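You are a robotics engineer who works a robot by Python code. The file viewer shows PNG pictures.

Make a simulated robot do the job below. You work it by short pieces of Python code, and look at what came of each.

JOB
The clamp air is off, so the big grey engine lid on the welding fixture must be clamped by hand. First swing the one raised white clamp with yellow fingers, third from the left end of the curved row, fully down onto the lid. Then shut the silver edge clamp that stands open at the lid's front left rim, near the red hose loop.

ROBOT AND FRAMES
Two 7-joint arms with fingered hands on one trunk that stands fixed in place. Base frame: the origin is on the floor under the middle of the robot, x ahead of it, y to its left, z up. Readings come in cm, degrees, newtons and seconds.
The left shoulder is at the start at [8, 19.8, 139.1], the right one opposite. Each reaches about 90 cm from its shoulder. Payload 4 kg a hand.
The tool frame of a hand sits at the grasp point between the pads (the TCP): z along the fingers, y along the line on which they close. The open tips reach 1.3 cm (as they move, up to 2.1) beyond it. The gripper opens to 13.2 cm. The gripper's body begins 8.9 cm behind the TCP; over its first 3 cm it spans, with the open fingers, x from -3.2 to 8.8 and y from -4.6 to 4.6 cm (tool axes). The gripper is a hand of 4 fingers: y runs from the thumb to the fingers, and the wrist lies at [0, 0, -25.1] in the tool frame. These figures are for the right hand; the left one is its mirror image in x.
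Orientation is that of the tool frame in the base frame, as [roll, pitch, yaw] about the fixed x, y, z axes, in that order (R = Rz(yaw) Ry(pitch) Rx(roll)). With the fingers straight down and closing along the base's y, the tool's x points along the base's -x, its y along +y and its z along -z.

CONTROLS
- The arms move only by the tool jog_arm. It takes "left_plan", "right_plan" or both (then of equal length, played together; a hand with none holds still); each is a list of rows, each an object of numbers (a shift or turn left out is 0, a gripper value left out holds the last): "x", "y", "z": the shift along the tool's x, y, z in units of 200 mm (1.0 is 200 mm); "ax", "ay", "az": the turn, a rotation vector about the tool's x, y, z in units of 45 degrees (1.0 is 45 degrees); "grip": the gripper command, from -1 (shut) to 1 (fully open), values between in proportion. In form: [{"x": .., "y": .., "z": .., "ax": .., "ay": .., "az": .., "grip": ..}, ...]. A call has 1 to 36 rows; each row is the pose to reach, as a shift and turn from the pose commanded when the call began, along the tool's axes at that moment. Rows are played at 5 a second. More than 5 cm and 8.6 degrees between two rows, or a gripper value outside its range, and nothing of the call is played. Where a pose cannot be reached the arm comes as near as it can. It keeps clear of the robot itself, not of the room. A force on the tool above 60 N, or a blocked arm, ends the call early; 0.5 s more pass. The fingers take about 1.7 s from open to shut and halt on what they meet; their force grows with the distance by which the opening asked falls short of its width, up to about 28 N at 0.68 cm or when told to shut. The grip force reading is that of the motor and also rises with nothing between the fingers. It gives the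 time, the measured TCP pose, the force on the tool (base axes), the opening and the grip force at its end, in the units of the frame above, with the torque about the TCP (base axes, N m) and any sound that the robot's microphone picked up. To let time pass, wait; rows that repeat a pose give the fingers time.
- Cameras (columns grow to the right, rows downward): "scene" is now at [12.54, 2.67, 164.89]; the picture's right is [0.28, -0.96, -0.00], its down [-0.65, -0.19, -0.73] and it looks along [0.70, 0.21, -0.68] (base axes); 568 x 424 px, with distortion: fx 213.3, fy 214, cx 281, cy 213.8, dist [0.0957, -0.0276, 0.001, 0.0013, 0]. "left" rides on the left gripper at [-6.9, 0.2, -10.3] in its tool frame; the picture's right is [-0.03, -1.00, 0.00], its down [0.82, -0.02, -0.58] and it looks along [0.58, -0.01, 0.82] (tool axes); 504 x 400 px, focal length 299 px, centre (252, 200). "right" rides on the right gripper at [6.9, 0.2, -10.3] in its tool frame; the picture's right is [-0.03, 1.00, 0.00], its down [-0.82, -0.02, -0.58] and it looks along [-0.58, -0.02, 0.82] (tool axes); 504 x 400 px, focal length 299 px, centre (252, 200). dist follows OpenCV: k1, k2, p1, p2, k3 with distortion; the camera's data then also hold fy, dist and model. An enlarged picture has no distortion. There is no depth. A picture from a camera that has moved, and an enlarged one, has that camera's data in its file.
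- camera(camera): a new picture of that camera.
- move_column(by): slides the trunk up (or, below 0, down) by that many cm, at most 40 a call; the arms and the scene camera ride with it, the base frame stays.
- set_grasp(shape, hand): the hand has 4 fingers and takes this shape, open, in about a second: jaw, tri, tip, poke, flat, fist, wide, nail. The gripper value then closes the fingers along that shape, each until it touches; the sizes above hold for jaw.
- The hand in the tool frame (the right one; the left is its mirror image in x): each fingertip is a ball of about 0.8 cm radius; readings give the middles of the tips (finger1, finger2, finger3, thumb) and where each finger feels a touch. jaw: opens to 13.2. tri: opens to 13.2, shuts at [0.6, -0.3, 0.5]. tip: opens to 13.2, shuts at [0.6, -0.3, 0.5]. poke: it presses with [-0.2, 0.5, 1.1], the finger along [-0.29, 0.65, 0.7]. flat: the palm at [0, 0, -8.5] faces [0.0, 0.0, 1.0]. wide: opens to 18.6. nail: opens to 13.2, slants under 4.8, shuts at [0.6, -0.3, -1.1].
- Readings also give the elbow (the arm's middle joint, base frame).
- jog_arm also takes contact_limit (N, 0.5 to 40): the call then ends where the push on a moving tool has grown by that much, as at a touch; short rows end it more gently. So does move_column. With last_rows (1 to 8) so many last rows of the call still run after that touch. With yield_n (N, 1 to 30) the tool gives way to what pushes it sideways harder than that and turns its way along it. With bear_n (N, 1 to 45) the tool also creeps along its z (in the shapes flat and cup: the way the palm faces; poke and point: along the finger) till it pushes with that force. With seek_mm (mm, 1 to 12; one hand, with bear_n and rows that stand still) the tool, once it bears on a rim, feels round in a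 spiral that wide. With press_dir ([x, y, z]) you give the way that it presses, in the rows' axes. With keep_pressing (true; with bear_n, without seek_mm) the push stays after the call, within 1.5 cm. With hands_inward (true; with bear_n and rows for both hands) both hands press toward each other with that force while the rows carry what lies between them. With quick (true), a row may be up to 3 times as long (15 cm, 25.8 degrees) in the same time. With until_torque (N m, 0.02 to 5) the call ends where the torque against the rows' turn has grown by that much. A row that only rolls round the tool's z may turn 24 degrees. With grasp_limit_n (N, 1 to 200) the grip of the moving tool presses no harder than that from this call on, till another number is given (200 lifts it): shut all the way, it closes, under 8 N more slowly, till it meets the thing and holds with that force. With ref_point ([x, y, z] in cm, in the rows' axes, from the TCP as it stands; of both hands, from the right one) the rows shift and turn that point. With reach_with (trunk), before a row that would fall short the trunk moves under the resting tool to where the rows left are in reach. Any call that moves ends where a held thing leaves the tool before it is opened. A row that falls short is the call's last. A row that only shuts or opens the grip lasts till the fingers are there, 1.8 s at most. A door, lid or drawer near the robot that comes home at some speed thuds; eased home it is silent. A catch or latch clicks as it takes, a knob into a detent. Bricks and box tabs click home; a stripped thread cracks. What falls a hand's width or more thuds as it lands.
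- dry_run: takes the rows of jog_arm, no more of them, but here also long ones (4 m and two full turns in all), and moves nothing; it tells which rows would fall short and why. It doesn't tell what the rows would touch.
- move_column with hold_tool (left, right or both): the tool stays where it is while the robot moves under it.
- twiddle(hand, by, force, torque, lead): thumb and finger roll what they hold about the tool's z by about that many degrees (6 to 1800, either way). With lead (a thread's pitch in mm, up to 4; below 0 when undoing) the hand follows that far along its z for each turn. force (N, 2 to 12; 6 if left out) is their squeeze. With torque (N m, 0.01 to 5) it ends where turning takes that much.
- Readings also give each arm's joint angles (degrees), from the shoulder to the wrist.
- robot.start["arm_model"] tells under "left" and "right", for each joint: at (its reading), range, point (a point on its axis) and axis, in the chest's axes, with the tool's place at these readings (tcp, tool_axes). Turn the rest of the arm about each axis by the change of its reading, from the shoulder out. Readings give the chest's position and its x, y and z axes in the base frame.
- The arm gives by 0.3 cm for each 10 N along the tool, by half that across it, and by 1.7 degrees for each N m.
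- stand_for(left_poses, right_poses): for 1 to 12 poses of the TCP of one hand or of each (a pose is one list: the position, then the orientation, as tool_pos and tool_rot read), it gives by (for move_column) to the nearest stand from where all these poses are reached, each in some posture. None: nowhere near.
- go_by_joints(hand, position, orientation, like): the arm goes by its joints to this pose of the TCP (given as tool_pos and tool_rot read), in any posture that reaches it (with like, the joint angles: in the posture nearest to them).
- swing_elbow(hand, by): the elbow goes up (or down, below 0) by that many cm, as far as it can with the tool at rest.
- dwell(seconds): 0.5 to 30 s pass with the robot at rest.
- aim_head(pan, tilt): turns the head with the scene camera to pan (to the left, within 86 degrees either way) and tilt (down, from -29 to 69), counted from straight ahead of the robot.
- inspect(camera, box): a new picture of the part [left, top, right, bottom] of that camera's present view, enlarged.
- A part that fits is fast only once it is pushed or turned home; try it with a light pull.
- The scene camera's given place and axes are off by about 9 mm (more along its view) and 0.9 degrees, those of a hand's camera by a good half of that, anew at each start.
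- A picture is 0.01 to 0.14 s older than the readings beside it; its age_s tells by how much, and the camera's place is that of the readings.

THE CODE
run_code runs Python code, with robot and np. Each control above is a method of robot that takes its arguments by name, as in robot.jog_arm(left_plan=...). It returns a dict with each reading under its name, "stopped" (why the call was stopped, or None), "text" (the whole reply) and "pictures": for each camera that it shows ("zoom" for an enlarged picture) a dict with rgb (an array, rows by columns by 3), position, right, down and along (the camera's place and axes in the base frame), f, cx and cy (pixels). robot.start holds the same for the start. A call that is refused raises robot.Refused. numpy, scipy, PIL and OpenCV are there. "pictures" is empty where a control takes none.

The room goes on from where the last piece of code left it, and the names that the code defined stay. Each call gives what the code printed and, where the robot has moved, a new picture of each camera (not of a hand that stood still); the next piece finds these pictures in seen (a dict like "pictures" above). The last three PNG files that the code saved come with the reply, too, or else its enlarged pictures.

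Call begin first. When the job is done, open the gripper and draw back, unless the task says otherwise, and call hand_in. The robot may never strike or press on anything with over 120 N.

Request:
begin()

```text
The code runs in /workdir/runs/start0.
time: 0.0
left_tool_pos: [68.08, 19.86, 128.91]
left_tool_rot: [-180.0, 0.1, -179.9]
left_contact_force: [-0.7, 0.6, 0.2]
left_ft_torque: [0.0, 0.0, -0.03]
left_opening: 13.17
left_grasp_force: 0.0
left_shape: jaw
left_fingertips: [[-1.79, 7.38, 0.47], [1.75, 7.39, 0.53], [1.73, -7.37, 0.48], [-1.77, -7.4, 0.51]]
left_joint angles: [0.0, 74.0, 34.6, 9.4, 106.8, 162.8, -163.1]
left_elbow: [38.82, 19.77, 143.19]
right_tool_pos: [64.7, -12.74, 144.09]
right_tool_rot: [-180.0, -0.2, -180.0]
right_contact_force: [-0.6, -0.7, -0.3]
right_ft_torque: [-0.01, -0.02, -0.02]
right_opening: 13.16
right_grasp_force: 0.1
right_shape: jaw
right_fingertips: [[1.76, 7.44, 0.44], [-1.86, 7.45, 0.52], [-1.75, -7.37, 0.49], [1.85, -7.39, 0.5]]
right_joint angles: [-7.1, 121.5, -6.0, 2.6, 106.2, 163.4, 23.4]
right_elbow: [35.63, -16.23, 158.26]
trunk travel left (down, up): [-80.0, 4.0]
chest position: [0.55, 0.01, 139.1]
chest axes: [[1.0, -0.0002, -0.004], [0.0002, 1.0, -0.0002], [0.004, 0.0002, 1.0]]
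head pan, tilt: [16.5, 42.6]
at 0 s; pictures: scene, right, left
```

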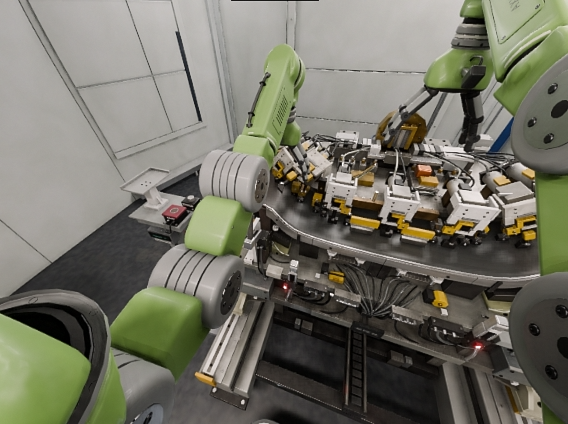

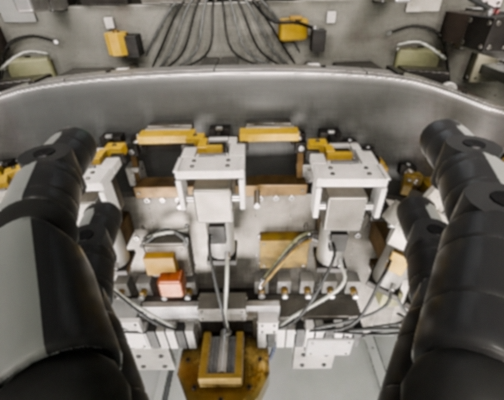

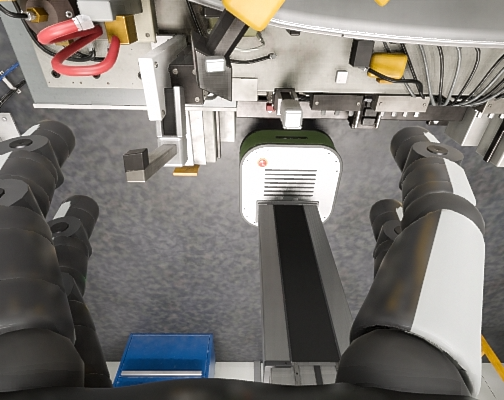

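```python
import numpy as np, json
from PIL import Image
s=robot.start
print(s.keys())
for k,p in s['pictures'].items():
    print(k,{a:b for a,b in p.items() if a!='rgb'})
print(json.dumps(s['arm_model'],default=str))
r=robot.inspect(camera='scene',box=[230,110,400,240])
Image.fromarray(r['pictures']['zoom']['rgb']).save('a.png')
r=robot.inspect(camera='scene',box=[200,200,370,330])
Image.fromarray(r['pictures']['zoom']['rgb']).save('b.png')
r=robot.inspect(camera='left',box=[20,0,270,200])
Image.fromarray(r['pictures']['zoom']['rgb']).save('c.png')
print(r['text'])
```

```text
dict_keys(['stopped', 'text', 'time', 'left_tool_pos', 'left_tool_rot', 'left_contact_force', 'left_ft_torque', 'left_opening', 'left_grasp_force', 'left_shape', 'left_fingertips', 'left_joint angles', 'left_elbow', 'right_tool_pos', 'right_tool_rot', 'right_contact_force', 'right_ft_torque', 'right_opening', 'right_grasp_force', 'right_shape', 'right_fingertips', 'right_joint angles', 'right_elbow', 'trunk travel left (down, up)', 'chest position', 'chest axes', 'head pan, tilt', 'pictures', 'arm_model'])
scene {'position': array([ 12.54,   2.67, 164.89]), 'right': array([ 2.839e-01, -9.588e-01, -9.000e-04]), 'down': array([-0.6518, -0.1923, -0.7336]), 'along': array([ 0.7033,  0.2089, -0.6795]), 'f': 213.3, 'cx': 281.0, 'cy': 213.8, 'fy': 214.0, 'dist': array([ 0.0957, -0.0276,  0.001 ,  0.0013,  0.    ]), 'model': 'radial', 'age_s': 0.084}
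right {'position': array([ 57.93, -12.49, 154.38]), 'right': array([ 2.520e-02,  9.997e-01, -3.000e-04]), 'down': array([ 0.8169, -0.0204,  0.5764]), 'along': array([ 0.5762, -0.0147, -0.8172]), 'f': 299.0, 'cx': 252.0, 'cy': 200.0, 'age_s': 0.097}
left {'position': array([ 75.  ,  20.  , 139.22]), 'right': array([ 0.0261, -0.9997,  0.0017]), 'down': array([-0.8156, -0.0202,  0.5783]), 'along': array([-0.5781, -0.0165, -0.8158]), 'f': 299.0, 'cx': 252.0, 'cy': 200.0, 'age_s': 0.073}
{"left": {"at": [0.0, 73.97, 34.63, 9.36, 106.85, 162.79, -163.15], "range": [[-107.0, 107.0], [-66.0, 124.0], [-26.0, 95.0], [2.0, 147.0], [-164.0, 164.0], [-164.0, 164.0], [-172.0, 172.0]], "point": [[7.4, 19.72, 10.05], [7.44, 19.72, 0.05], [23.6, 19.72, -4.52], [38.33, 19.72, 4.31], [48.64, 19.72, 5.75], [66.93, 19.72, 15.55], [66.98, 19.72, 8.55]], "axis": [[-0.004, -0.0002, 1.0], [0.0, -1.0, -0.0002], [0.0, -1.0, -0.0002], [0.0, -1.0, -0.0002], [-0.8813, 0.0001, -0.4725], [-0.8324, 0.2509, 0.4942], [-0.0072, 0.0, 1.0]], "slides": [false, false, false, false, false, false, false], "tcp": [67.11, 19.72, -9.59], "tool_axes": [[-1.0, -0.0002, -0.0072], [-0.0002, 1.0, 0.0], [0.0072, 0.0, -1.0]]}, "right": {"at": [-7.13, 121.46, -5.95, 2.55, 106.25, 163.38, 23.41], "range": [[-107.0, 107.0], [-66.0, 124.0], [-26.0, 95.0], [2.0, 147.0], [-164.0, 164.0], [-164.0, 164.0], [-172.0, 172.0]], "point": [[7.4, -19.79, 10.05], [7.44, -19.79, 0.04], [21.62, -18.01, 8.86], [35.08, -16.32, 19.4], [45.3, -15.04, 20.86], [63.43, -12.77, 30.69], [63.47, -12.77, 23.69]], "axis": [[0.004, 0.0002, -1.0], [0.1241, -0.9923, 0.0003], [0.1241, -0.9923, 0.0003], [0.1241, -0.9923, 0.0003], [0.8737, 0.1094, 0.474], [0.7979, 0.3438, -0.495], [0.0064, 0.0001, -1.0]], "slides": [false, false, false, false, false, false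, false], "tcp": [63.59, -12.77, 5.56], "tool_axes": [[-1.0, 0.0002, -0.0064], [0.0003, 1.0, 0.0], [0.0064, 0.0001, -1.0]]}}
2.00 times; it has an f, cx and cy of its own
at 0 s; pictures: a.png, b.png, c.png
```

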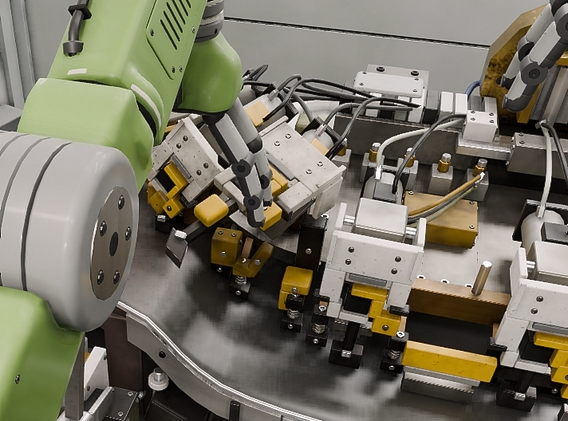

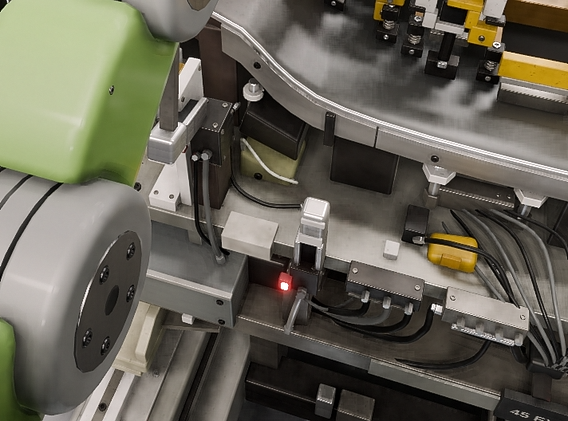

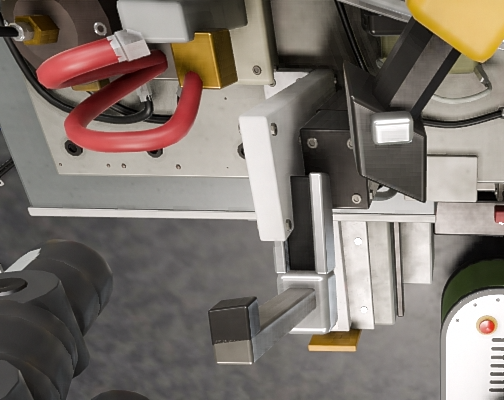

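```python
import cv2
from scipy.spatial.transform import Rotation as Rot, Slerp
np.set_printoptions(precision=2,suppress=True,linewidth=150)
ST={k:v for k,v in robot.start.items()}
def upd(r):
    for k,v in r.items():
        if k.startswith(('left_','right_')) or k in('time','chest position'): ST[k]=v
    return r
def RM(rpy): return Rot.from_euler('xyz',rpy,degrees=True).as_matrix()
def rpy(R): return Rot.from_matrix(R).as_euler('xyz',degrees=True)
def pose(h): return np.array(ST[h+'_tool_pos'],float),RM(ST[h+'_tool_rot'])
def rows_for(h,wps,step=3.0,astep=6.0,grip=None,start=None):
    p0,R0=pose(h) if start is None else start
    rows=[];pp,Rp=p0,R0
    for (p,R) in wps:
        p=np.array(p,float); R=Rp if R is None else R
        ang=np.degrees(np.linalg.norm(Rot.from_matrix(Rp.T@R).as_rotvec()))
        n=max(1,int(np.ceil(max(np.linalg.norm(p-pp)/step,ang/astep))))
        sl=Slerp([0,1],Rot.from_matrix([Rp,R]))
        for i in range(1,n+1):
            t=i/n; q=pp+(p-pp)*t; Q=sl(t).as_matrix()
            d=R0.T@(q-p0)/20; a=np.degrees(Rot.from_matrix(R0.T@Q).as_rotvec())/45
            row=dict(x=d[0],y=d[1],z=d[2],ax=a[0],ay=a[1],az=a[2])
            row={k:float(v) for k,v in row.items()}
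            if grip is not None: row['grip']=grip
            rows.append(row)
        pp,Rp=p,R
    return rows
def brief(r,h):
    print('t',r.get('time'),'stopped',r.get('stopped'),'| pos',r.get(h+'_tool_pos'),'rot',r.get(h+'_tool_rot'),'F',r.get(h+'_contact_force'),'T',r.get(h+'_ft_torque'),'open',r.get(h+'_opening'),'J',r.get(h+'_joint angles'),'elb',r.get(h+'_elbow'))
    for l in r['text'].split('\n'):
        if not l.startswith(('left_','right_','time','chest','trunk','head')) or 'touch' in l: print('   >',l)
def go(h,wps,step=3.0,astep=6.0,grip=None,**kw):
    rows=rows_for(h,wps,step,astep,grip)
    r=upd(robot.jog_arm(**{h+'_plan':rows},**kw)); brief(r,h); return r
def dry(h,wps,step=3.0,astep=6.0):
    rows=rows_for(h,wps,step,astep)
    r=robot.dry_run(**{h+'_plan':rows}); print(r['text']); return r
def ray(pic,u,v):
    if 'dist' in pic and pic.get('dist') is not None:
        K=np.array([[pic['f'],0,pic['cx']],[0,pic.get('fy',pic['f']),pic['cy']],[0,0,1]])
        x,y=cv2.undistortPoints(np.array([[[u,v]]],float),K,np.array(pic['dist']))[0,0]
    else: x,y=(u-pic['cx'])/pic['f'],(v-pic['cy'])/pic.get('fy',pic['f'])
    d=np.array(pic['right'])*x+np.array(pic['down'])*y+np.array(pic['along'])
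    return np.array(pic['position'],float),d/np.linalg.norm(d)
def proj(pic,P):
    d=np.array(P,float)-np.array(pic['position']); x,y,z=d@pic['right'],d@pic['down'],d@pic['along']
    if 'dist' in pic and pic.get('dist') is not None:
        K=np.array([[pic['f'],0,pic['cx']],[0,pic.get('fy',pic['f']),pic['cy']],[0,0,1]])
        return cv2.projectPoints(np.array([[x,y,z]]),np.zeros(3),np.zeros(3),K,np.array(pic['dist']))[0][0,0]
    return np.array([pic['cx']+pic['f']*x/z,pic['cy']+pic.get('fy',pic['f'])*y/z])
def tri(*obs):
    A=np.zeros((3,3));b=np.zeros(3);rs=[]
    for pic,u,v in obs:
        o,d=ray(pic,u,v);M=np.eye(3)-np.outer(d,d);A+=M;b+=M@o;rs.append((o,M))
    P=np.linalg.solve(A,b); return P,np.array([np.linalg.norm(M@(P-o)) for o,M in rs])
def onz(pic,u,v,z):
    o,d=ray(pic,u,v); return o+d*(z-o[2])/d[2]
PICS={}
def zoom(cam,box,name):
    r=robot.inspect(camera=cam,box=box); p=r['pictures']['zoom']; PICS[name]=p
    Image.fromarray(p['rgb']).save(name+'.png'); return p
def snap(cam,name,scale=2):
    r=robot.camera(camera=cam); p=r['pictures'][cam]; PICS[name]=p
    im=Image.fromarray(p['rgb']); im.resize((im.width*scale,im.height*scale),Image.LANCZOS).save(name+'.png'); return p
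PICS['L0']=robot.start['pictures']['left'];PICS['S0']=robot.start['pictures']['scene'];PICS['R0']=robot.start['pictures']['right']
zoom('left',[20,0,270,200],'L0z')
zoom('scene',[230,110,400,240],'S0z')
p,R=pose('left')
dry('left',[(p+[0,0,16],R)])
r=go('left',[(p+[0,0,16],R)])
print(r['text'])
snap('left','L1');snap('scene','S1')
```

```text
left hand would fall short: row 4, 5, 6 (row 4: joint 6 at its end (1 is at the shoulder); short by 0.9 cm and 0.0 degrees; no clear posture reaches the last pose from here; it does with the tool turned by [21.0, -21.0, 0.0] degrees about the base axes; with reach_with the robot looks for a place from which the rows are in reach)
left fingertips at the last pose, as now bent (base frame): [[69.7, 27.2, 144.5], [66.1, 27.2, 144.5], [66.1, 12.4, 144.5], [69.7, 12.4, 144.5]]
t 1.6 stopped None | pos [68.25, 19.7, 138.66] rot [179.9, 0.2, 179.9] F [-0.3, 0.0, 0.2] T [0.0, -0.01, 0.0] open 13.17 J [-0.1, 111.0, -5.1, 11.9, 108.3, 161.1, -161.6] elb [38.77, 19.79, 153.16]
   > left hand out of reach, approached as far as the arm can: row 4 (row 4: joint 6 at its end (1 is at the shoulder); short by 1.1 cm and 0.0 degrees)
   > left joints allow a turn about the tool's z of: [10.0, -330.0]
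time: 1.6
left_tool_pos: [68.25, 19.7, 138.66]
left_tool_rot: [179.9, 0.2, 179.9]
left_contact_force: [-0.3, 0.0, 0.2]
left_ft_torque: [0.0, -0.01, 0.0]
left_opening: 13.17
left_grasp_force: 0.0
left_shape: jaw
left_fingertips: [[-1.79, 7.38, 0.47], [1.75, 7.39, 0.53], [1.73, -7.37, 0.48], [-1.77, -7.4, 0.51]]
left_joint angles: [-0.1, 111.0, -5.1, 11.9, 108.3, 161.1, -161.6]
left_elbow: [38.77, 19.79, 153.16]
left hand out of reach, approached as far as the arm can: row 4 (row 4: joint 6 at its end (1 is at the shoulder); short by 1.1 cm and 0.0 degrees)
right_tool_pos: [64.82, -12.69, 143.97]
right_tool_rot: [-179.9, -0.3, -180.0]
right_contact_force: [-0.7, 0.0, -0.4]
right_ft_torque: [-0.02, 0.0, 0.02]
right_opening: 13.16
right_grasp_force: 0.0
right_shape: jaw
right_fingertips: [[1.76, 7.44, 0.44], [-1.86, 7.45, 0.52], [-1.75, -7.37, 0.49], [1.85, -7.39, 0.5]]
right_joint angles: [-7.1, 121.3, -5.8, 2.3, 106.5, 163.1, 23.7]
right_elbow: [35.68, -16.33, 158.32]
left joints allow a turn about the tool's z of: [10.0, -330.0]
trunk travel left (down, up): [-80.0, 4.0]
chest position: [0.61, -0.0, 139.13]
chest axes: [[1.0, 0.0, -0.0044], [0.0, 1.0, -0.0003], [0.0044, 0.0003, 1.0]]
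head pan, tilt: [16.5, 42.6]
at 2 s; pictures: scene, left, S0z.png, L1.png, S1.png
```

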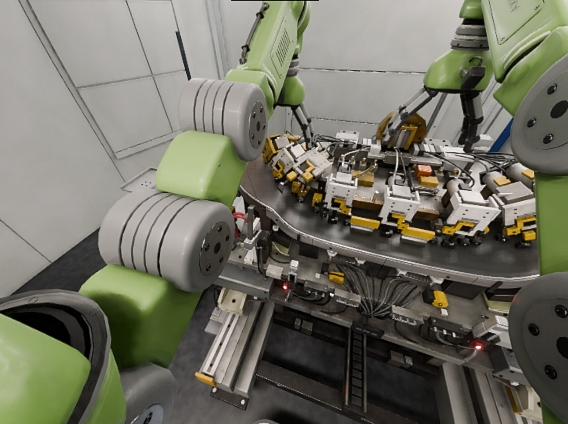

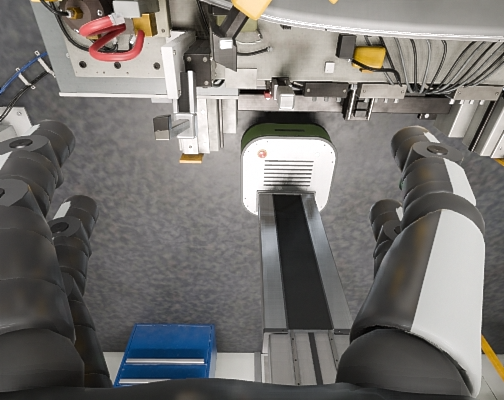

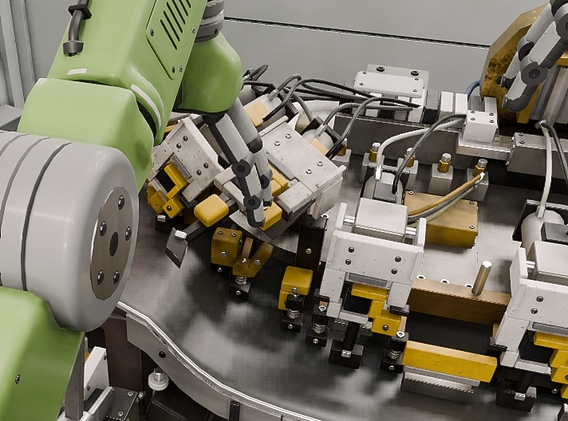

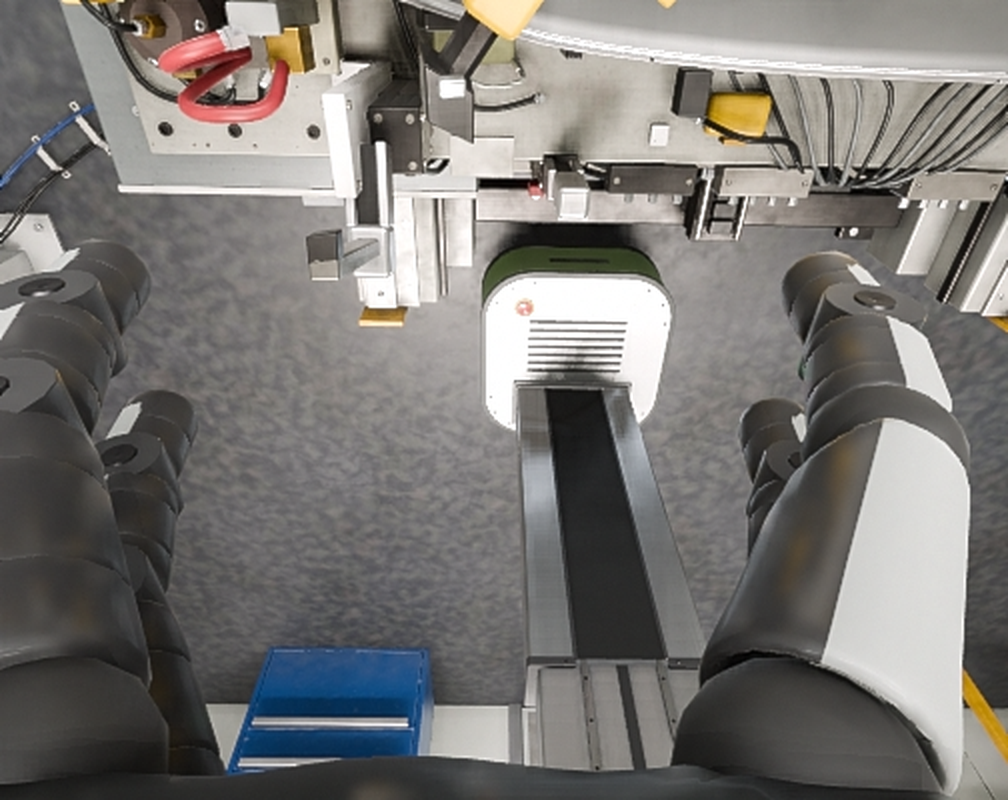

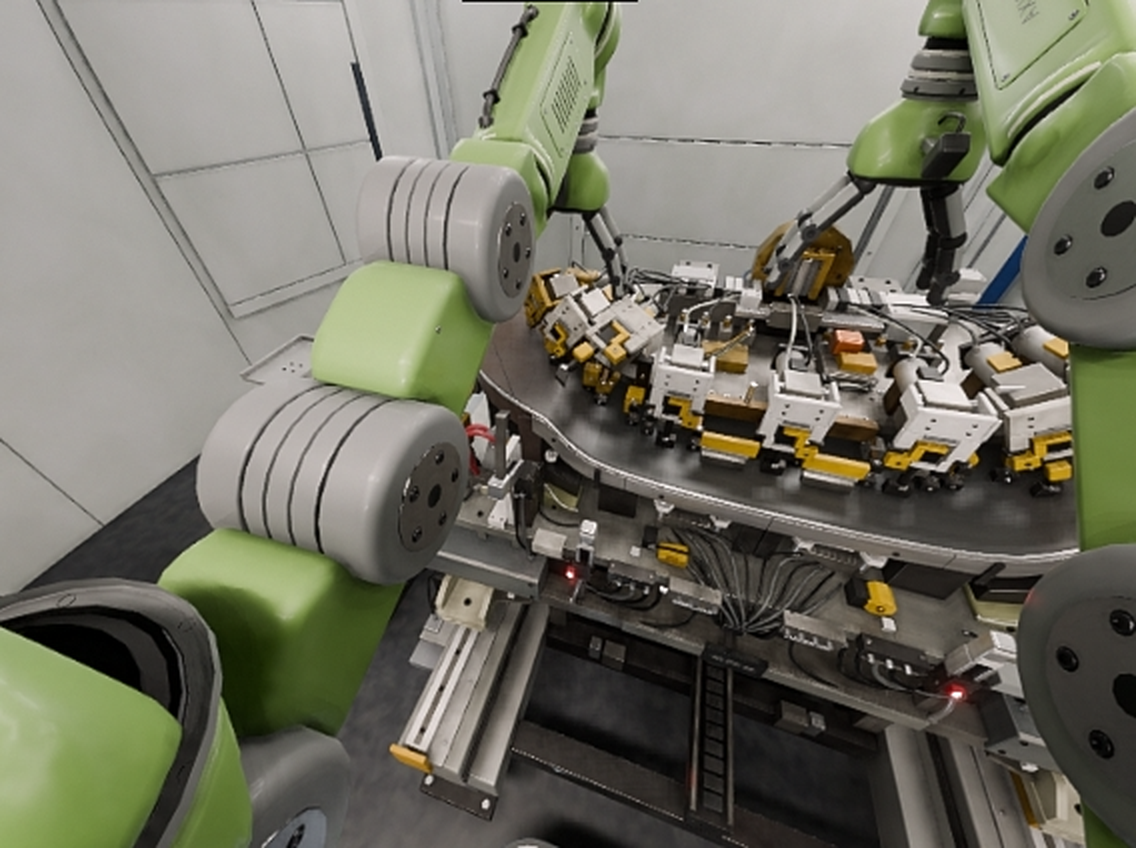

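```python
zoom('scene',[250,125,350,215],'S1a')
zoom('scene',[205,180,305,280],'S1b')
zoom('left',[120,0,300,180],'L1a')
L0,L1,S1=PICS['L0'],PICS['L1'],PICS['S1']
print('silver block on raised clamp',tri((L0,216,65),(L1,226,44)))
print('edge clamp tip',tri((L0,136,160),(L1,162,122)))
```

```text
silver block on raised clamp (array([ 71.79,  21.77, 122.88]), array([0.06, 0.06]))
edge clamp tip (array([ 62.78,  29.68, 116.3 ]), array([0.11, 0.11]))
at 2 s; pictures: S1a.png, S1b.png, L1a.png
```

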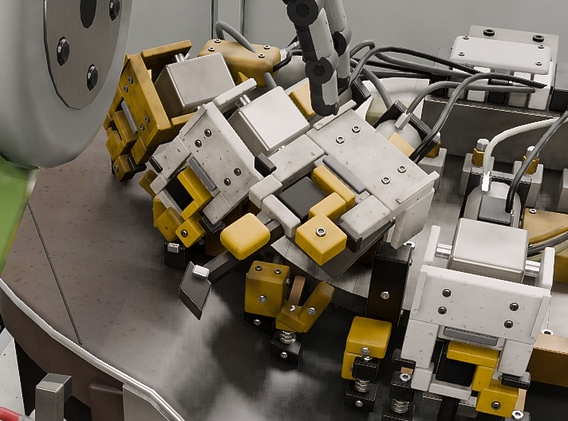

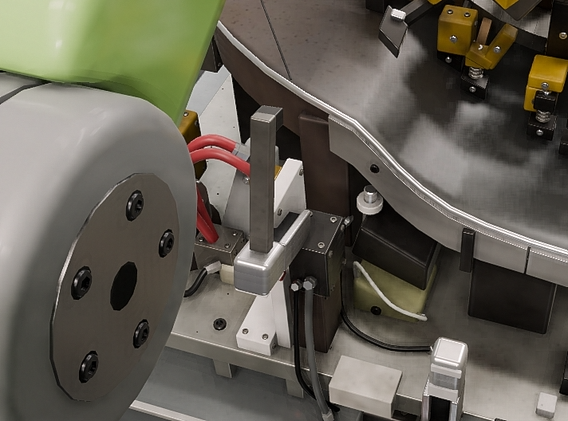

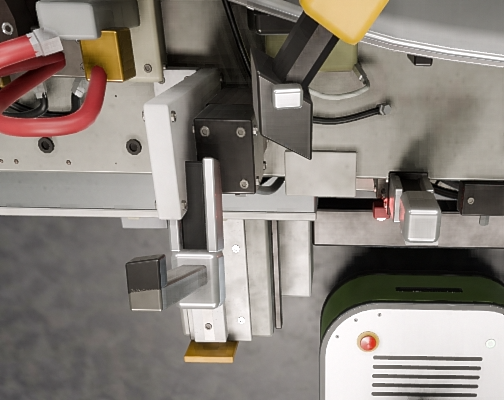

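```python
def Rtilt(th,yaw=0,roll=0):
    # fingers tilted forward by th from straight down, then yawed about base z; roll about tool z
    t=np.radians(th)
    R=np.array([[-np.cos(t),0,np.sin(t)],[0,1,0],[-np.sin(t),0,-np.cos(t)]])
    return Rot.from_euler('z',yaw,degrees=True).as_matrix()@R@Rot.from_euler('z',roll,degrees=True).as_matrix()
dry('left',[([74,22,143],Rtilt(55))])
dry('left',[([74,22,143],Rtilt(45))])
```

```text
every row is in reach
left fingertips at the last pose, as now bent (base frame): [[74.8, 29.5, 144.1], [72.8, 29.5, 141.2], [72.8, 14.7, 141.2], [74.8, 14.7, 144.1]]
every row is in reach
left fingertips at the last pose, as now bent (base frame): [[75.0, 29.5, 143.8], [72.5, 29.5, 141.3], [72.5, 14.7, 141.3], [75.0, 14.7, 143.9]]
at 2 s; pictures: scene
```

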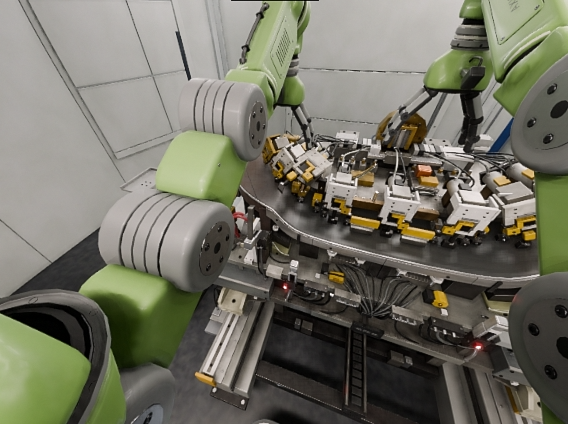

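```python
r=go('left',[([74,22,143],Rtilt(55))])
snap('left','L2');zoom('left',[140,60,400,270],'L2z')
```

```text
t 4.8 stopped None | pos [73.43, 22.17, 142.94] rot [-179.9, 55.1, -179.9] F [-0.6, -0.3, -0.7] T [0.02, 0.05, 0.0] open 13.17 J [3.0, 41.8, 53.9, 57.9, 140.5, 122.0, -133.3] elb [35.67, 21.04, 131.9]
   > left joints allow a turn about the tool's z of: [40.0, -310.0]
at 5 s; pictures: scene, left, L2.png, L2z.png
```

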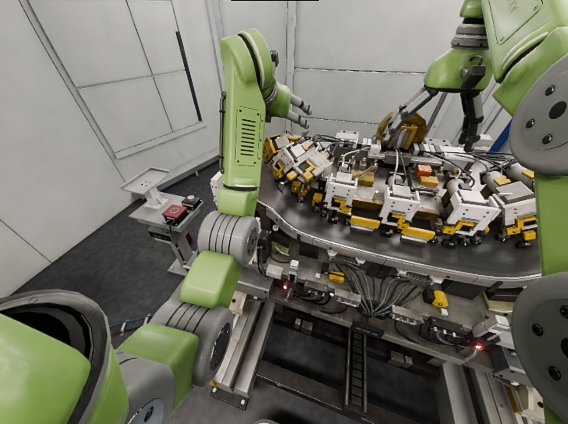

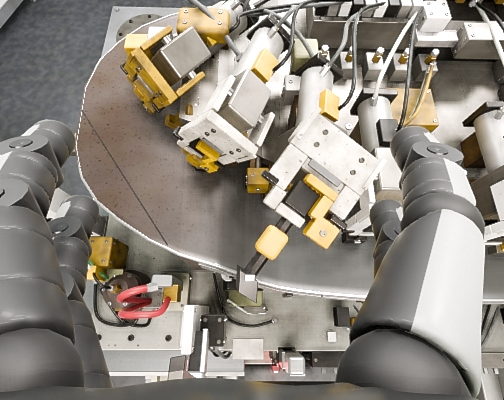

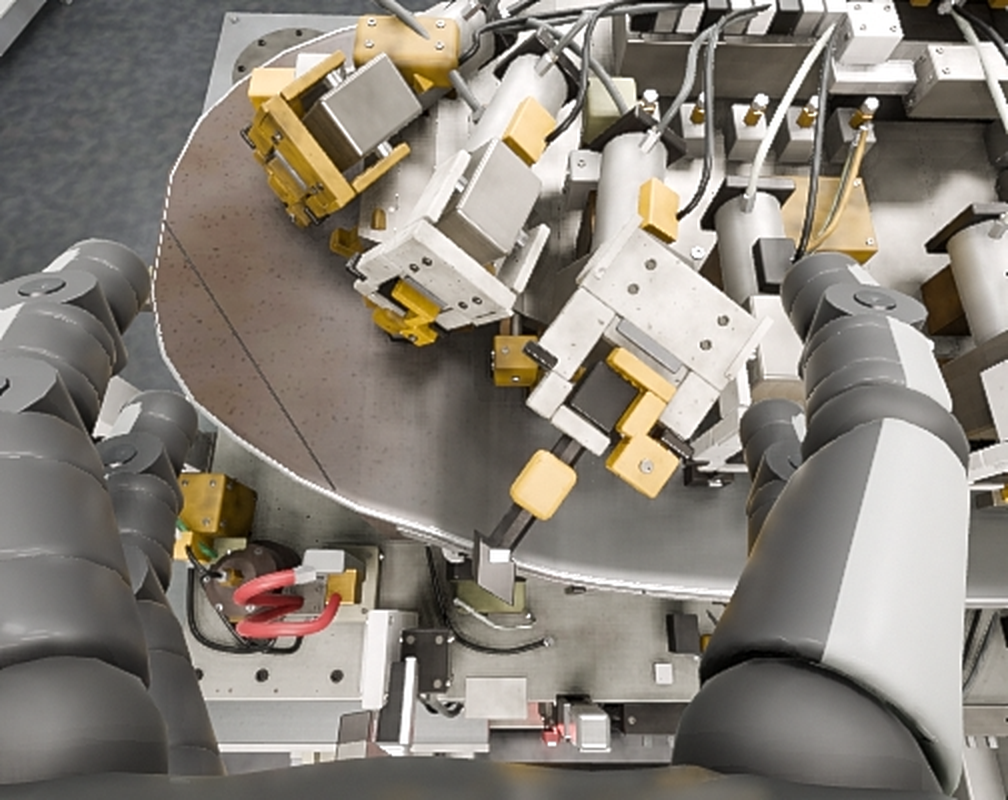

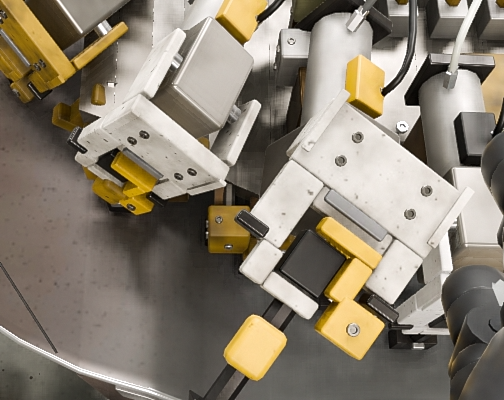

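```python
zoom('left',[220,90,400,310],'L2y')
r=go('left',[([72,38,141],Rtilt(58,-25))])
snap('left','L3');
c=proj(PICS['L3'],[83,14,124]);print(c)
zoom('left',[int(c[0]-115),int(c[1]-90),int(c[0]+115),int(c[1]+90)],'L3z')
```

```text
t 7.1 stopped None | pos [72.48, 31.81, 141.66] rot [-179.8, 56.9, 164.5] F [-1.1, -0.4, 0.6] T [0.02, -0.01, 0.01] open 13.17 J [22.1, 67.5, -2.1, 92.4, 163.6, 132.2, -152.3] elb [37.97, 31.98, 129.07]
   > left hand out of reach, approached as far as the arm can: row 4 (row 4: joint 5 at its end (1 is at the shoulder); short by 0.7 cm and 1.0 degrees)
   > left joints allow a turn about the tool's z of: [20.0, -320.0]
[374.27 136.69]
at 7 s; pictures: scene, left, L2y.png, L3.png, L3z.png
```

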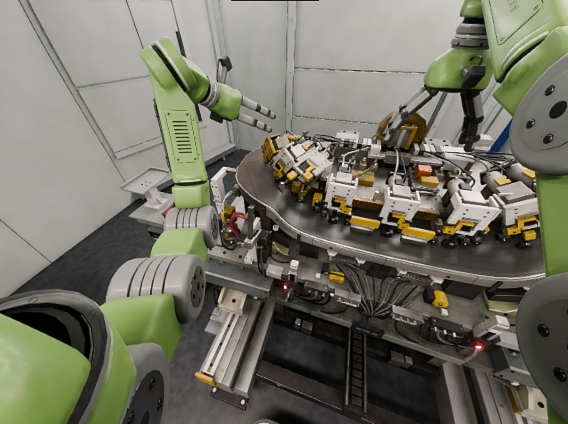

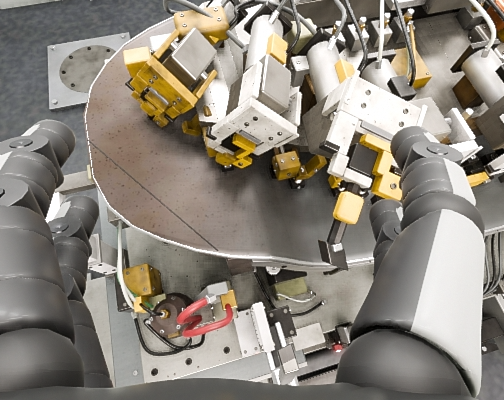

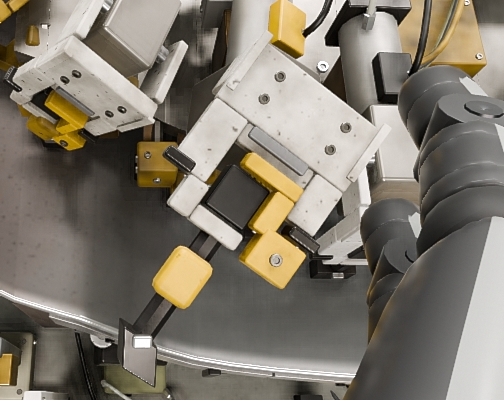

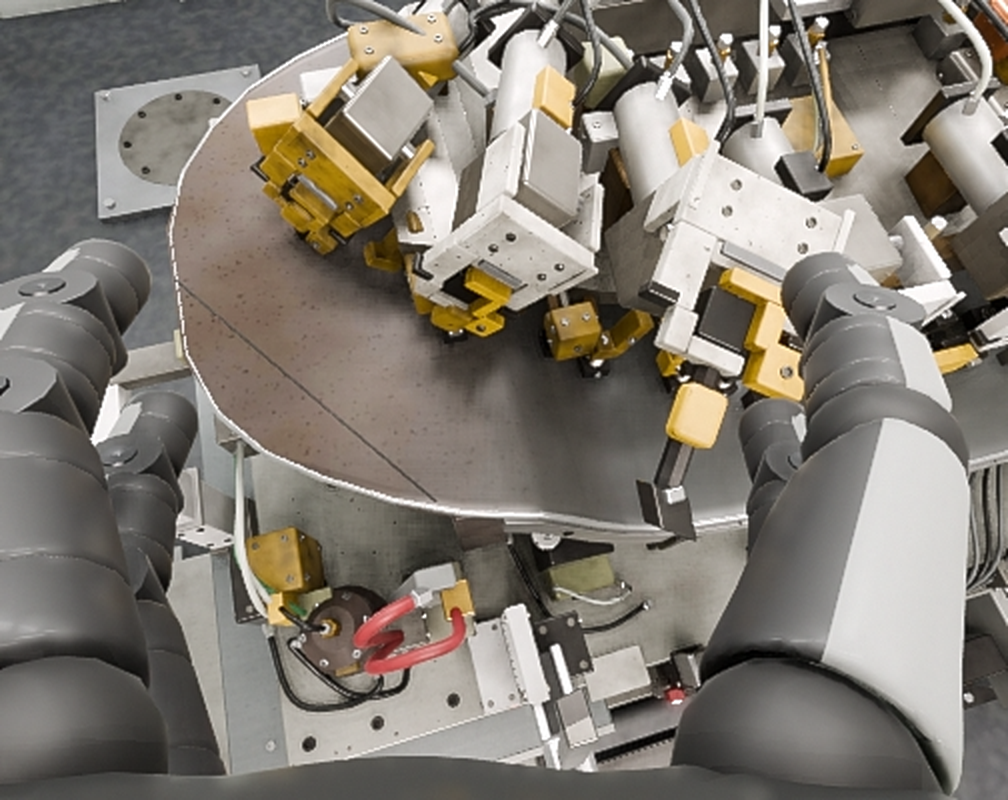

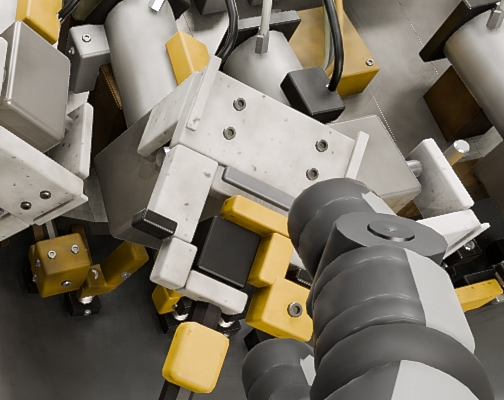

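```python
P=PICS
F={}
def T(name,*o):
    X,e=tri(*[(P[n],u,v) for n,u,v in o]);F[name]=X;print(name,X,e)
T('b1',('L2z',357,137),('L3z',240,104),('S1a',356,129))
T('b2',('L2z',341,161),('L3z',229,133),('S1a',340,140))
T('b3',('L2z',426,191),('L3z',322,145),('S1a',401,168))
T('b4',('L2z',410,214),('L3z',312,174),('S1a',386,180))
T('ybolt',('L2z',353,330),('L3z',295,310),('S1a',321,232))
T('ypad',('L2z',255,347),('L3z',196,355),('S1a',245,233))
T('silver',('L2y',143,342),('S1a',201,271),('L1a',287,96))
print('hand only')
T('b1',('L2z',357,137),('L3z',240,104))
T('b2',('L2z',341,161),('L3z',229,133))
T('b3',('L2z',426,191),('L3z',322,145))
T('b4',('L2z',410,214),('L3z',312,174))
T('ybolt',('L2z',353,330),('L3z',295,310))
T('ypad',('L2z',255,347),('L3z',196,355))
T('silver',('L2y',143,342),('L3',671/2,494/2),('L1a',287,96),('L0z',392,128))
# neighbour 2
T('n1',('L2',427/2,261/2),('L3',511/2,237/2))
T('n2',('L2',414/2,267/2),('L3',494/2,248/2))
T('n3',('L2',478/2,301/2),('L3',560/2,267/2))
T('n4',('L2',464/2,307/2),('L3',542/2,277/2))
T('npinL',('L2',461/2,185/2),('L3',520/2,165/2))
T('m1',('S1a',447,293),('R0',223,164))
zoom('scene',[270,135,350,205],'S3a')
zoom('scene',[320,165,400,245],'S3b')
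zoom('scene',[215,190,295,270],'S3c')
```

```text
b1 [ 88.45  12.73 125.48] [0.88 0.39 1.26]
b2 [ 87.01  13.75 125.11] [0.85 0.43 1.27]
b3 [ 85.63   8.44 124.16] [0.83 0.37 1.19]
b4 [ 84.27   9.41 123.7 ] [0.83 0.41 1.23]
ybolt [ 77.17  13.16 122.79] [0.78 0.47 1.23]
ypad [ 76.17  18.85 122.44] [0.76 0.54 1.26]
silver [ 71.99  21.2  121.91] [0.55 1.29 0.75]
hand only
b1 [ 87.41  13.79 126.29] [0.09 0.09]
b2 [ 86.2   14.66 125.68] [0.12 0.12]
b3 [ 84.79   9.55 124.89] [0.13 0.13]
b4 [ 83.54  10.43 124.33] [0.12 0.12]
ybolt [ 76.74  13.98 123.23] [0.12 0.12]
ypad [ 75.83  19.5  122.61] [0.16 0.16]
silver [ 71.88  21.94 121.95] [0.2  0.47 0.14 0.26]
n1 [ 89.29  26.53 123.09] [0.08 0.08]
n2 [ 89.63  27.49 121.83] [0.08 0.08]
n3 [ 88.14  23.44 120.42] [0.12 0.12]
n4 [ 88.47  24.42 119.06] [0.16 0.16]
npinL [ 94.5   24.61 123.4 ] [0.11 0.11]
m1 [ 70.43  -6.66 127.26] [9.19 9.19]
at 7 s; pictures: S3a.png, S3b.png, S3c.png
```

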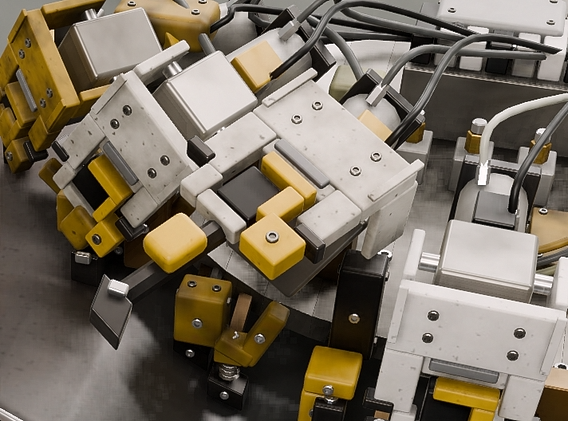

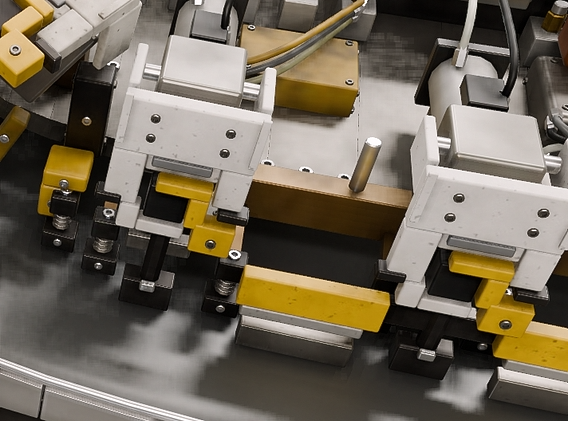

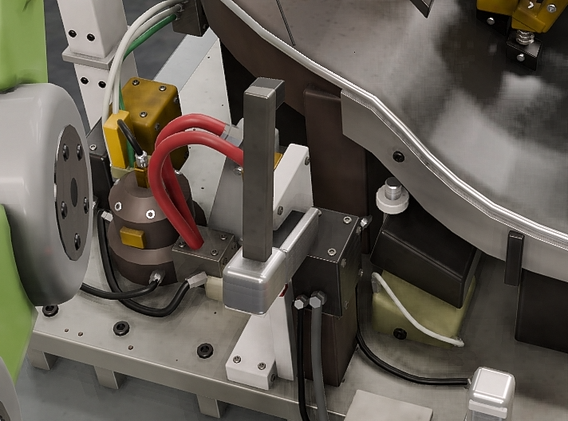

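```python
T('seam',('L2',333/2,487/2),('L3',435/2,499/2))
T('seam2',('L2',167/2,221/2),('L3',180/2,281/2))
def look_R(along_yaw,along_down):
    # right hand: camera (on +x side) beneath/behind; picture upside down. tool z is 35 deg lower than the camera's view
    return Rtilt(90-along_down-35,along_yaw)
for pos,yaw,dn in [([66,-8,132],60,35),([64,-8,132],60,45),([62,-6,130],50,35),([68,-8,134],70,40)]:
    print(pos,yaw,dn); dry('right',[(pos,look_R(yaw,dn))])
```

```text
seam [ 78.44  34.96 107.16] [0.09 0.09]
seam2 [101.59  51.76 109.21] [0.03 0.03]
[66, -8, 132] 60 35
right hand would fall short: row 1, 2, 3, 4, 5, 6, 7, 8, 9, 10, 11 (row 1: joint 2, 4 at its end (1 is at the shoulder); short by 0.7 cm and 3.0 degrees; another posture of the arm reaches the last pose; with reach_with the robot looks for a place from which the rows are in reach)
right fingertips at the last pose, as now bent (base frame): [[58.6, -5.8, 130.9], [60.3, -2.8, 132.2], [73.1, -10.2, 132.2], [71.4, -13.2, 131.0]]
[64, -8, 132] 60 45
right hand would fall short: row 1, 2, 3, 4, 5, 6, 7, 8, 9, 10, 11 (row 1: joint 2, 4 at its end (1 is at the shoulder); short by 0.7 cm and 3.0 degrees; another posture of the arm reaches the last pose; with reach_with the robot looks for a place from which the rows are in reach)
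right fingertips at the last pose, as now bent (base frame): [[56.5, -5.9, 131.2], [58.3, -2.8, 131.8], [71.1, -10.2, 131.9], [69.3, -13.3, 131.3]]
[62, -6, 130] 50 35
right hand would fall short: row 1, 2, 3, 4, 5, 6, 7, 8, 9 (row 1: joint 2, 4 at its end (1 is at the shoulder); short by 1.4 cm and 5.0 degrees; another posture of the arm reaches the last pose; with reach_with the robot looks for a place from which the rows are in reach)
right fingertips at the last pose, as now bent (base frame): [[55.1, -2.6, 128.9], [57.3, 0.0, 130.2], [68.6, -9.5, 130.2], [66.5, -12.1, 129.0]]
[68, -8, 134] 70 40
right hand would fall short: row 2, 3, 4, 5, 6, 7, 8, 9, 10, 11, 12 (row 2: joint 2, 4 at its end (1 is at the shoulder); short by 1.0 cm and 6.0 degrees; another posture of the arm reaches the last pose; with reach_with the robot looks for a place from which the rows are in reach)
right fingertips at the last pose, as now bent (base frame): [[60.2, -7.1, 133.1], [61.4, -3.9, 134.0], [75.3, -8.9, 134.1], [74.1, -12.2, 133.1]]
at 7 s; pictures: scene
```

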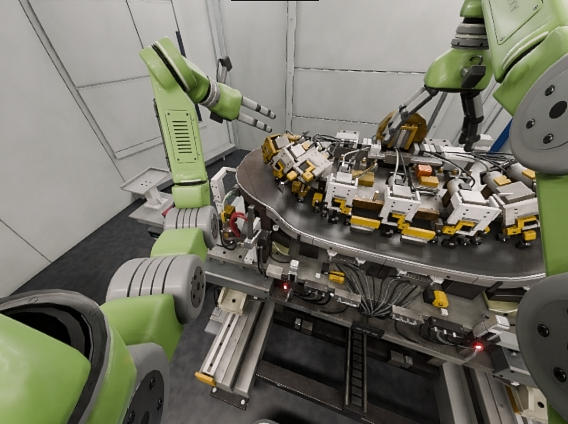

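```python
from scipy.optimize import least_squares
AM=robot.start['arm_model']
CH0=np.array(robot.start['chest axes'])
def fk(h,q,chest=None):
    m=AM[h]; R=np.eye(3);t=np.zeros(3);pts=[]
    for i in range(7):
        p=np.array(m['point'][i]);a=np.array(m['axis'][i]);a=a/np.linalg.norm(a)
        pts.append(R@p+t)
        Ri=Rot.from_rotvec(a*np.radians(q[i]-m['at'][i])).as_matrix()
        t=R@(p-Ri@p)+t;R=R@Ri
    tcp=R@np.array(m['tcp'])+t; Rt=R@np.array(m['tool_axes']).T
    c=np.array(ST['chest position'] if chest is None else chest);C=CH0.T
    return C@tcp+c,C@Rt,np.array([C@p+c for p in pts])
for h in('left','right'):
    p,R,pts=fk(h,ST[h+'_joint angles']);print(p,rpy(R),ST[h+'_tool_pos'],ST[h+'_tool_rot']);print(pts)
def ik(h,p,R,q0=None,chest=None,w=0.002):
    q0=np.array(ST[h+'_joint angles'] if q0 is None else q0,float);rg=np.array(AM[h]['range'])
    def f(q):
        pp,RR,_=fk(h,q,chest)
        return np.r_[pp-p,np.degrees(Rot.from_matrix(R.T@RR).as_rotvec())*0.5,(q-q0)*w]
    s=least_squares(f,np.clip(q0,rg[:,0]+1.1,rg[:,1]-1.1),bounds=(rg[:,0]+1,rg[:,1]-1))
    return s.x,np.linalg.norm(s.fun[:6])
p,R=pose('right')
dry('right',[(p+[2,0,-10],R),([68,-8,133],look_R(70,40))])
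dry('right',[(p+[2,0,-10],R),([68,-8,131],look_R(70,30))])
```

```text
[ 71.83  31.85 142.1 ] [179.98  57.01 164.32] [72.48, 31.81, 141.66] [-179.8, 56.9, 164.5]
[[  7.83  19.81 149.04]
 [  7.83  19.81 139.04]
 [ 22.21  25.64 132.61]
 [ 37.75  31.95 128.9 ]
 [ 44.26  34.59 136.58]
 [ 51.53  37.54 155.79]
 [ 57.18  35.95 151.98]]
[ 64.04 -12.72 144.37] [-179.98    0.07 -179.99] [64.68, -12.59, 143.96] [-179.9, -0.3, -180.0]
[[  7.83 -19.7  149.04]
 [  7.83 -19.7  139.03]
 [ 21.71 -17.97 148.33]
 [ 35.65 -16.23 158.21]
 [ 45.88 -14.96 159.67]
 [ 64.01 -12.71 169.5 ]
 [ 64.01 -12.71 162.5 ]]
right hand would fall short: row 1, 2, 3, 4, 5, 6, 7, 8, 9, 10, 11, 12, 13, 14, 15, 16 (row 1: joint 2, 4 at its end (1 is at the shoulder); short by 0.9 cm and 0.0 degrees; another posture of the arm reaches the last pose; with reach_with the robot looks for a place from which the rows are in reach)
right fingertips at the last pose, as now bent (base frame): [[60.2, -7.1, 132.1], [61.4, -3.9, 133.0], [75.3, -8.9, 133.1], [74.2, -12.2, 132.1]]
right hand would fall short: row 1, 2, 3, 4, 5, 6, 7, 8, 9, 10, 11, 12, 13, 14, 15, 16, 17 (row 1: joint 2, 4 at its end (1 is at the shoulder); short by 0.9 cm and 0.0 degrees; another posture of the arm reaches the last pose; with reach_with the robot looks for a place from which the rows are in reach)
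right fingertips at the last pose, as now bent (base frame): [[60.3, -7.0, 129.8], [61.4, -3.9, 131.3], [75.3, -9.0, 131.4], [74.2, -12.0, 129.9]]
at 7 s; pictures: scene
```

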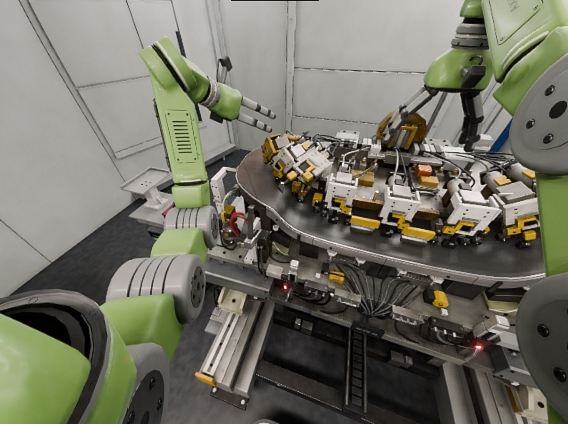

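```python
p,R=pose('right')
for d in ([0,0,-10],[-4,0,-6],[-6,0,0],[-6,0,-10]):
    print(d, ik('right',p+d,R)); dry('right',[(p+d,R)])
for pos,yaw,dn in [([68,-8,133],70,40),([64,-8,131],60,35),([62,-8,128],55,30)]:
    q,e=ik('right',np.array(pos),look_R(yaw,dn));print(pos,q,e);print(fk('right',q)[2])
```

```text
[0, 0, -10] (array([ -7.16, 123.  , -21.22,   3.  , 127.52, 137.9 ,  44.72]), np.float64(2.1242353203324447))
right hand would fall short: row 1, 2, 3, 4 (row 1: joint 2, 4 at its end (1 is at the shoulder); short by 1.7 cm and 0.0 degrees; the last pose is in reach with the trunk moved by -10.0 cm; with reach_with the robot looks for a place from which the rows are in reach)
right fingertips at the last pose, as now bent (base frame): [[62.6, -5.3, 133.5], [66.2, -5.3, 133.5], [66.2, -20.1, 133.5], [62.6, -20.1, 133.5]]
[-4, 0, -6] (array([ -7.7 , 123.  , -15.39,   3.  , 112.01, 157.06,  29.74]), np.float64(4.1798293160699105))
right hand would fall short: row 1, 2, 3 (row 1: joint 2, 4 at its end (1 is at the shoulder); short by 2.1 cm and 0.0 degrees; no clear posture reaches the last pose from here; it does with the tool turned by [21.0, -21.0, 0.0] degrees about the base axes; with reach_with the robot looks for a place from which the rows are in reach)
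right fingertips at the last pose, as now bent (base frame): [[58.6, -5.4, 137.5], [62.2, -5.4, 137.5], [62.2, -20.2, 137.5], [58.6, -20.2, 137.5]]
[-6, 0, 0] (array([ -7.99, 123.  ,  -9.21,   3.  , 106.57, 163.  ,  24.59]), np.float64(5.074820982708042))
right hand would fall short: row 1, 2 (row 1: joint 2, 4 at its end (1 is at the shoulder); short by 2.7 cm and 0.0 degrees; no clear posture reaches the last pose from here; with reach_with the robot looks for a place from which the rows are in reach)
right fingertips at the last pose, as now bent (base frame): [[56.6, -5.4, 143.5], [60.2, -5.4, 143.5], [60.2, -20.2, 143.5], [56.6, -20.2, 143.5]]
[-6, 0, -10] (array([ -7.99, 123.  , -20.4 ,   3.  , 116.78, 151.6 ,  34.8 ]), np.float64(6.575064552473209))
right hand would fall short: row 1, 2, 3, 4 (row 1: joint 2, 4 at its end (1 is at the shoulder); short by 2.6 cm and 0.0 degrees; no clear posture reaches the last pose from here; it does with the tool turned by [21.0, -21.0, 0.0] degrees about the base axes; with reach_with the robot looks for a place from which the rows are in reach)
right fingertips at the last pose, as now bent (base frame): [[56.6, -5.3, 133.5], [60.2, -5.3, 133.5], [60.2, -20.1, 133.5], [56.6, -20.1, 133.5]]
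[68, -8, 133] [ -5.51  74.45  36.74  11.21 129.74 153.98 -32.48] 0.0028792835521423052
[[  7.83 -19.7  149.04]
 [  7.83 -19.7  139.03]
 [ 23.93 -18.15 134.53]
 [ 38.22 -16.77 143.96]
 [ 48.34 -15.79 146.16]
 [ 65.78 -14.11 157.28]
 [ 66.4  -12.41 150.51]]
[64, -8, 131] [ -4.69  47.68  64.49  18.63 125.18 163.   -28.1 ] 0.0028027322811984214
[[  7.83 -19.7  149.04]
 [  7.83 -19.7  139.03]
 [ 20.2  -18.68 127.73]
 [ 34.35 -17.52 137.4 ]
 [ 44.05 -16.73 141.06]
 [ 59.71 -15.44 154.62]
 [ 60.9  -13.37 148.04]]
[62, -8, 128] [ -3.57  30.7   70.51  34.64 128.58 163.   -21.38] 0.002767402414548759
[[  7.83 -19.7  149.04]
 [  7.83 -19.7  139.03]
 [ 16.38 -19.17 124.59]
 [ 32.13 -18.18 131.39]
 [ 41.49 -17.6  135.89]
 [ 55.91 -16.7  150.78]
 [ 57.61 -14.28 144.43]]
at 7 s; pictures: scene
```

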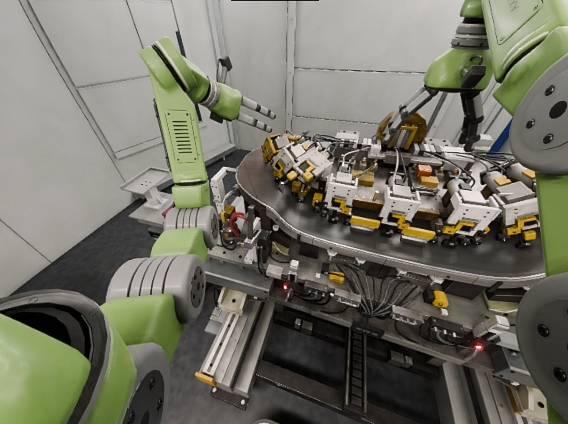

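```python
tp,tR=np.array([66,-9,135.]),look_R(62,35)
q,e=ik('right',tp,tR,q0=[-5.5,74,37,11,130,154,-32]);print(q,e)
q0=np.array(ST['right_joint angles'])
ok=True
for t in np.linspace(0,1,7):
    pp,RR,_=fk('right',q0+(q-q0)*t);print(pp,rpy(RR)); ok&=pp[2]>132 and pp[0]<74
if ok and e<0.1:
    r=upd(robot.go_by_joints(hand='right',position=tp.tolist(),orientation=rpy(tR).tolist(),like=q.tolist()));brief(r,'right')
    p=snap('right','R1')
    Image.fromarray(p['rgb'][::-1,::-1]).resize((1008,800),Image.LANCZOS).save('R1.png')
```

```text
[ -3.29  62.77  53.98  12.44 128.23 160.4  -29.05] 0.0006473634164559936
[ 64.04 -12.72 144.37] [-179.98    0.07 -179.99]
[ 65.75 -11.91 142.86] [ 177.34    2.18 -169.92]
[ 66.94 -11.2  141.22] [ 175.52    5.15 -159.87]
[ 67.57 -10.56 139.52] [ 174.74    8.73 -149.79]
[ 67.63 -10.   137.86] [ 175.17   12.62 -139.55]
[ 67.1   -9.48 136.33] [ 176.91   16.49 -129.  ]
[ 66.  -9. 135.] [ 180.   20. -118.]
t 10.1 stopped None | pos [66.0, -9.05, 135.11] rot [-179.9, 19.8, -118.1] F [-0.3, 0.2, 0.3] T [-0.03, 0.0, -0.03] open 13.16 J [-3.4, 66.6, 56.4, 6.2, 128.6, 159.7, -28.3] elb [35.38, -18.0, 142.61]
at 10 s; pictures: scene, right, R1.png
```

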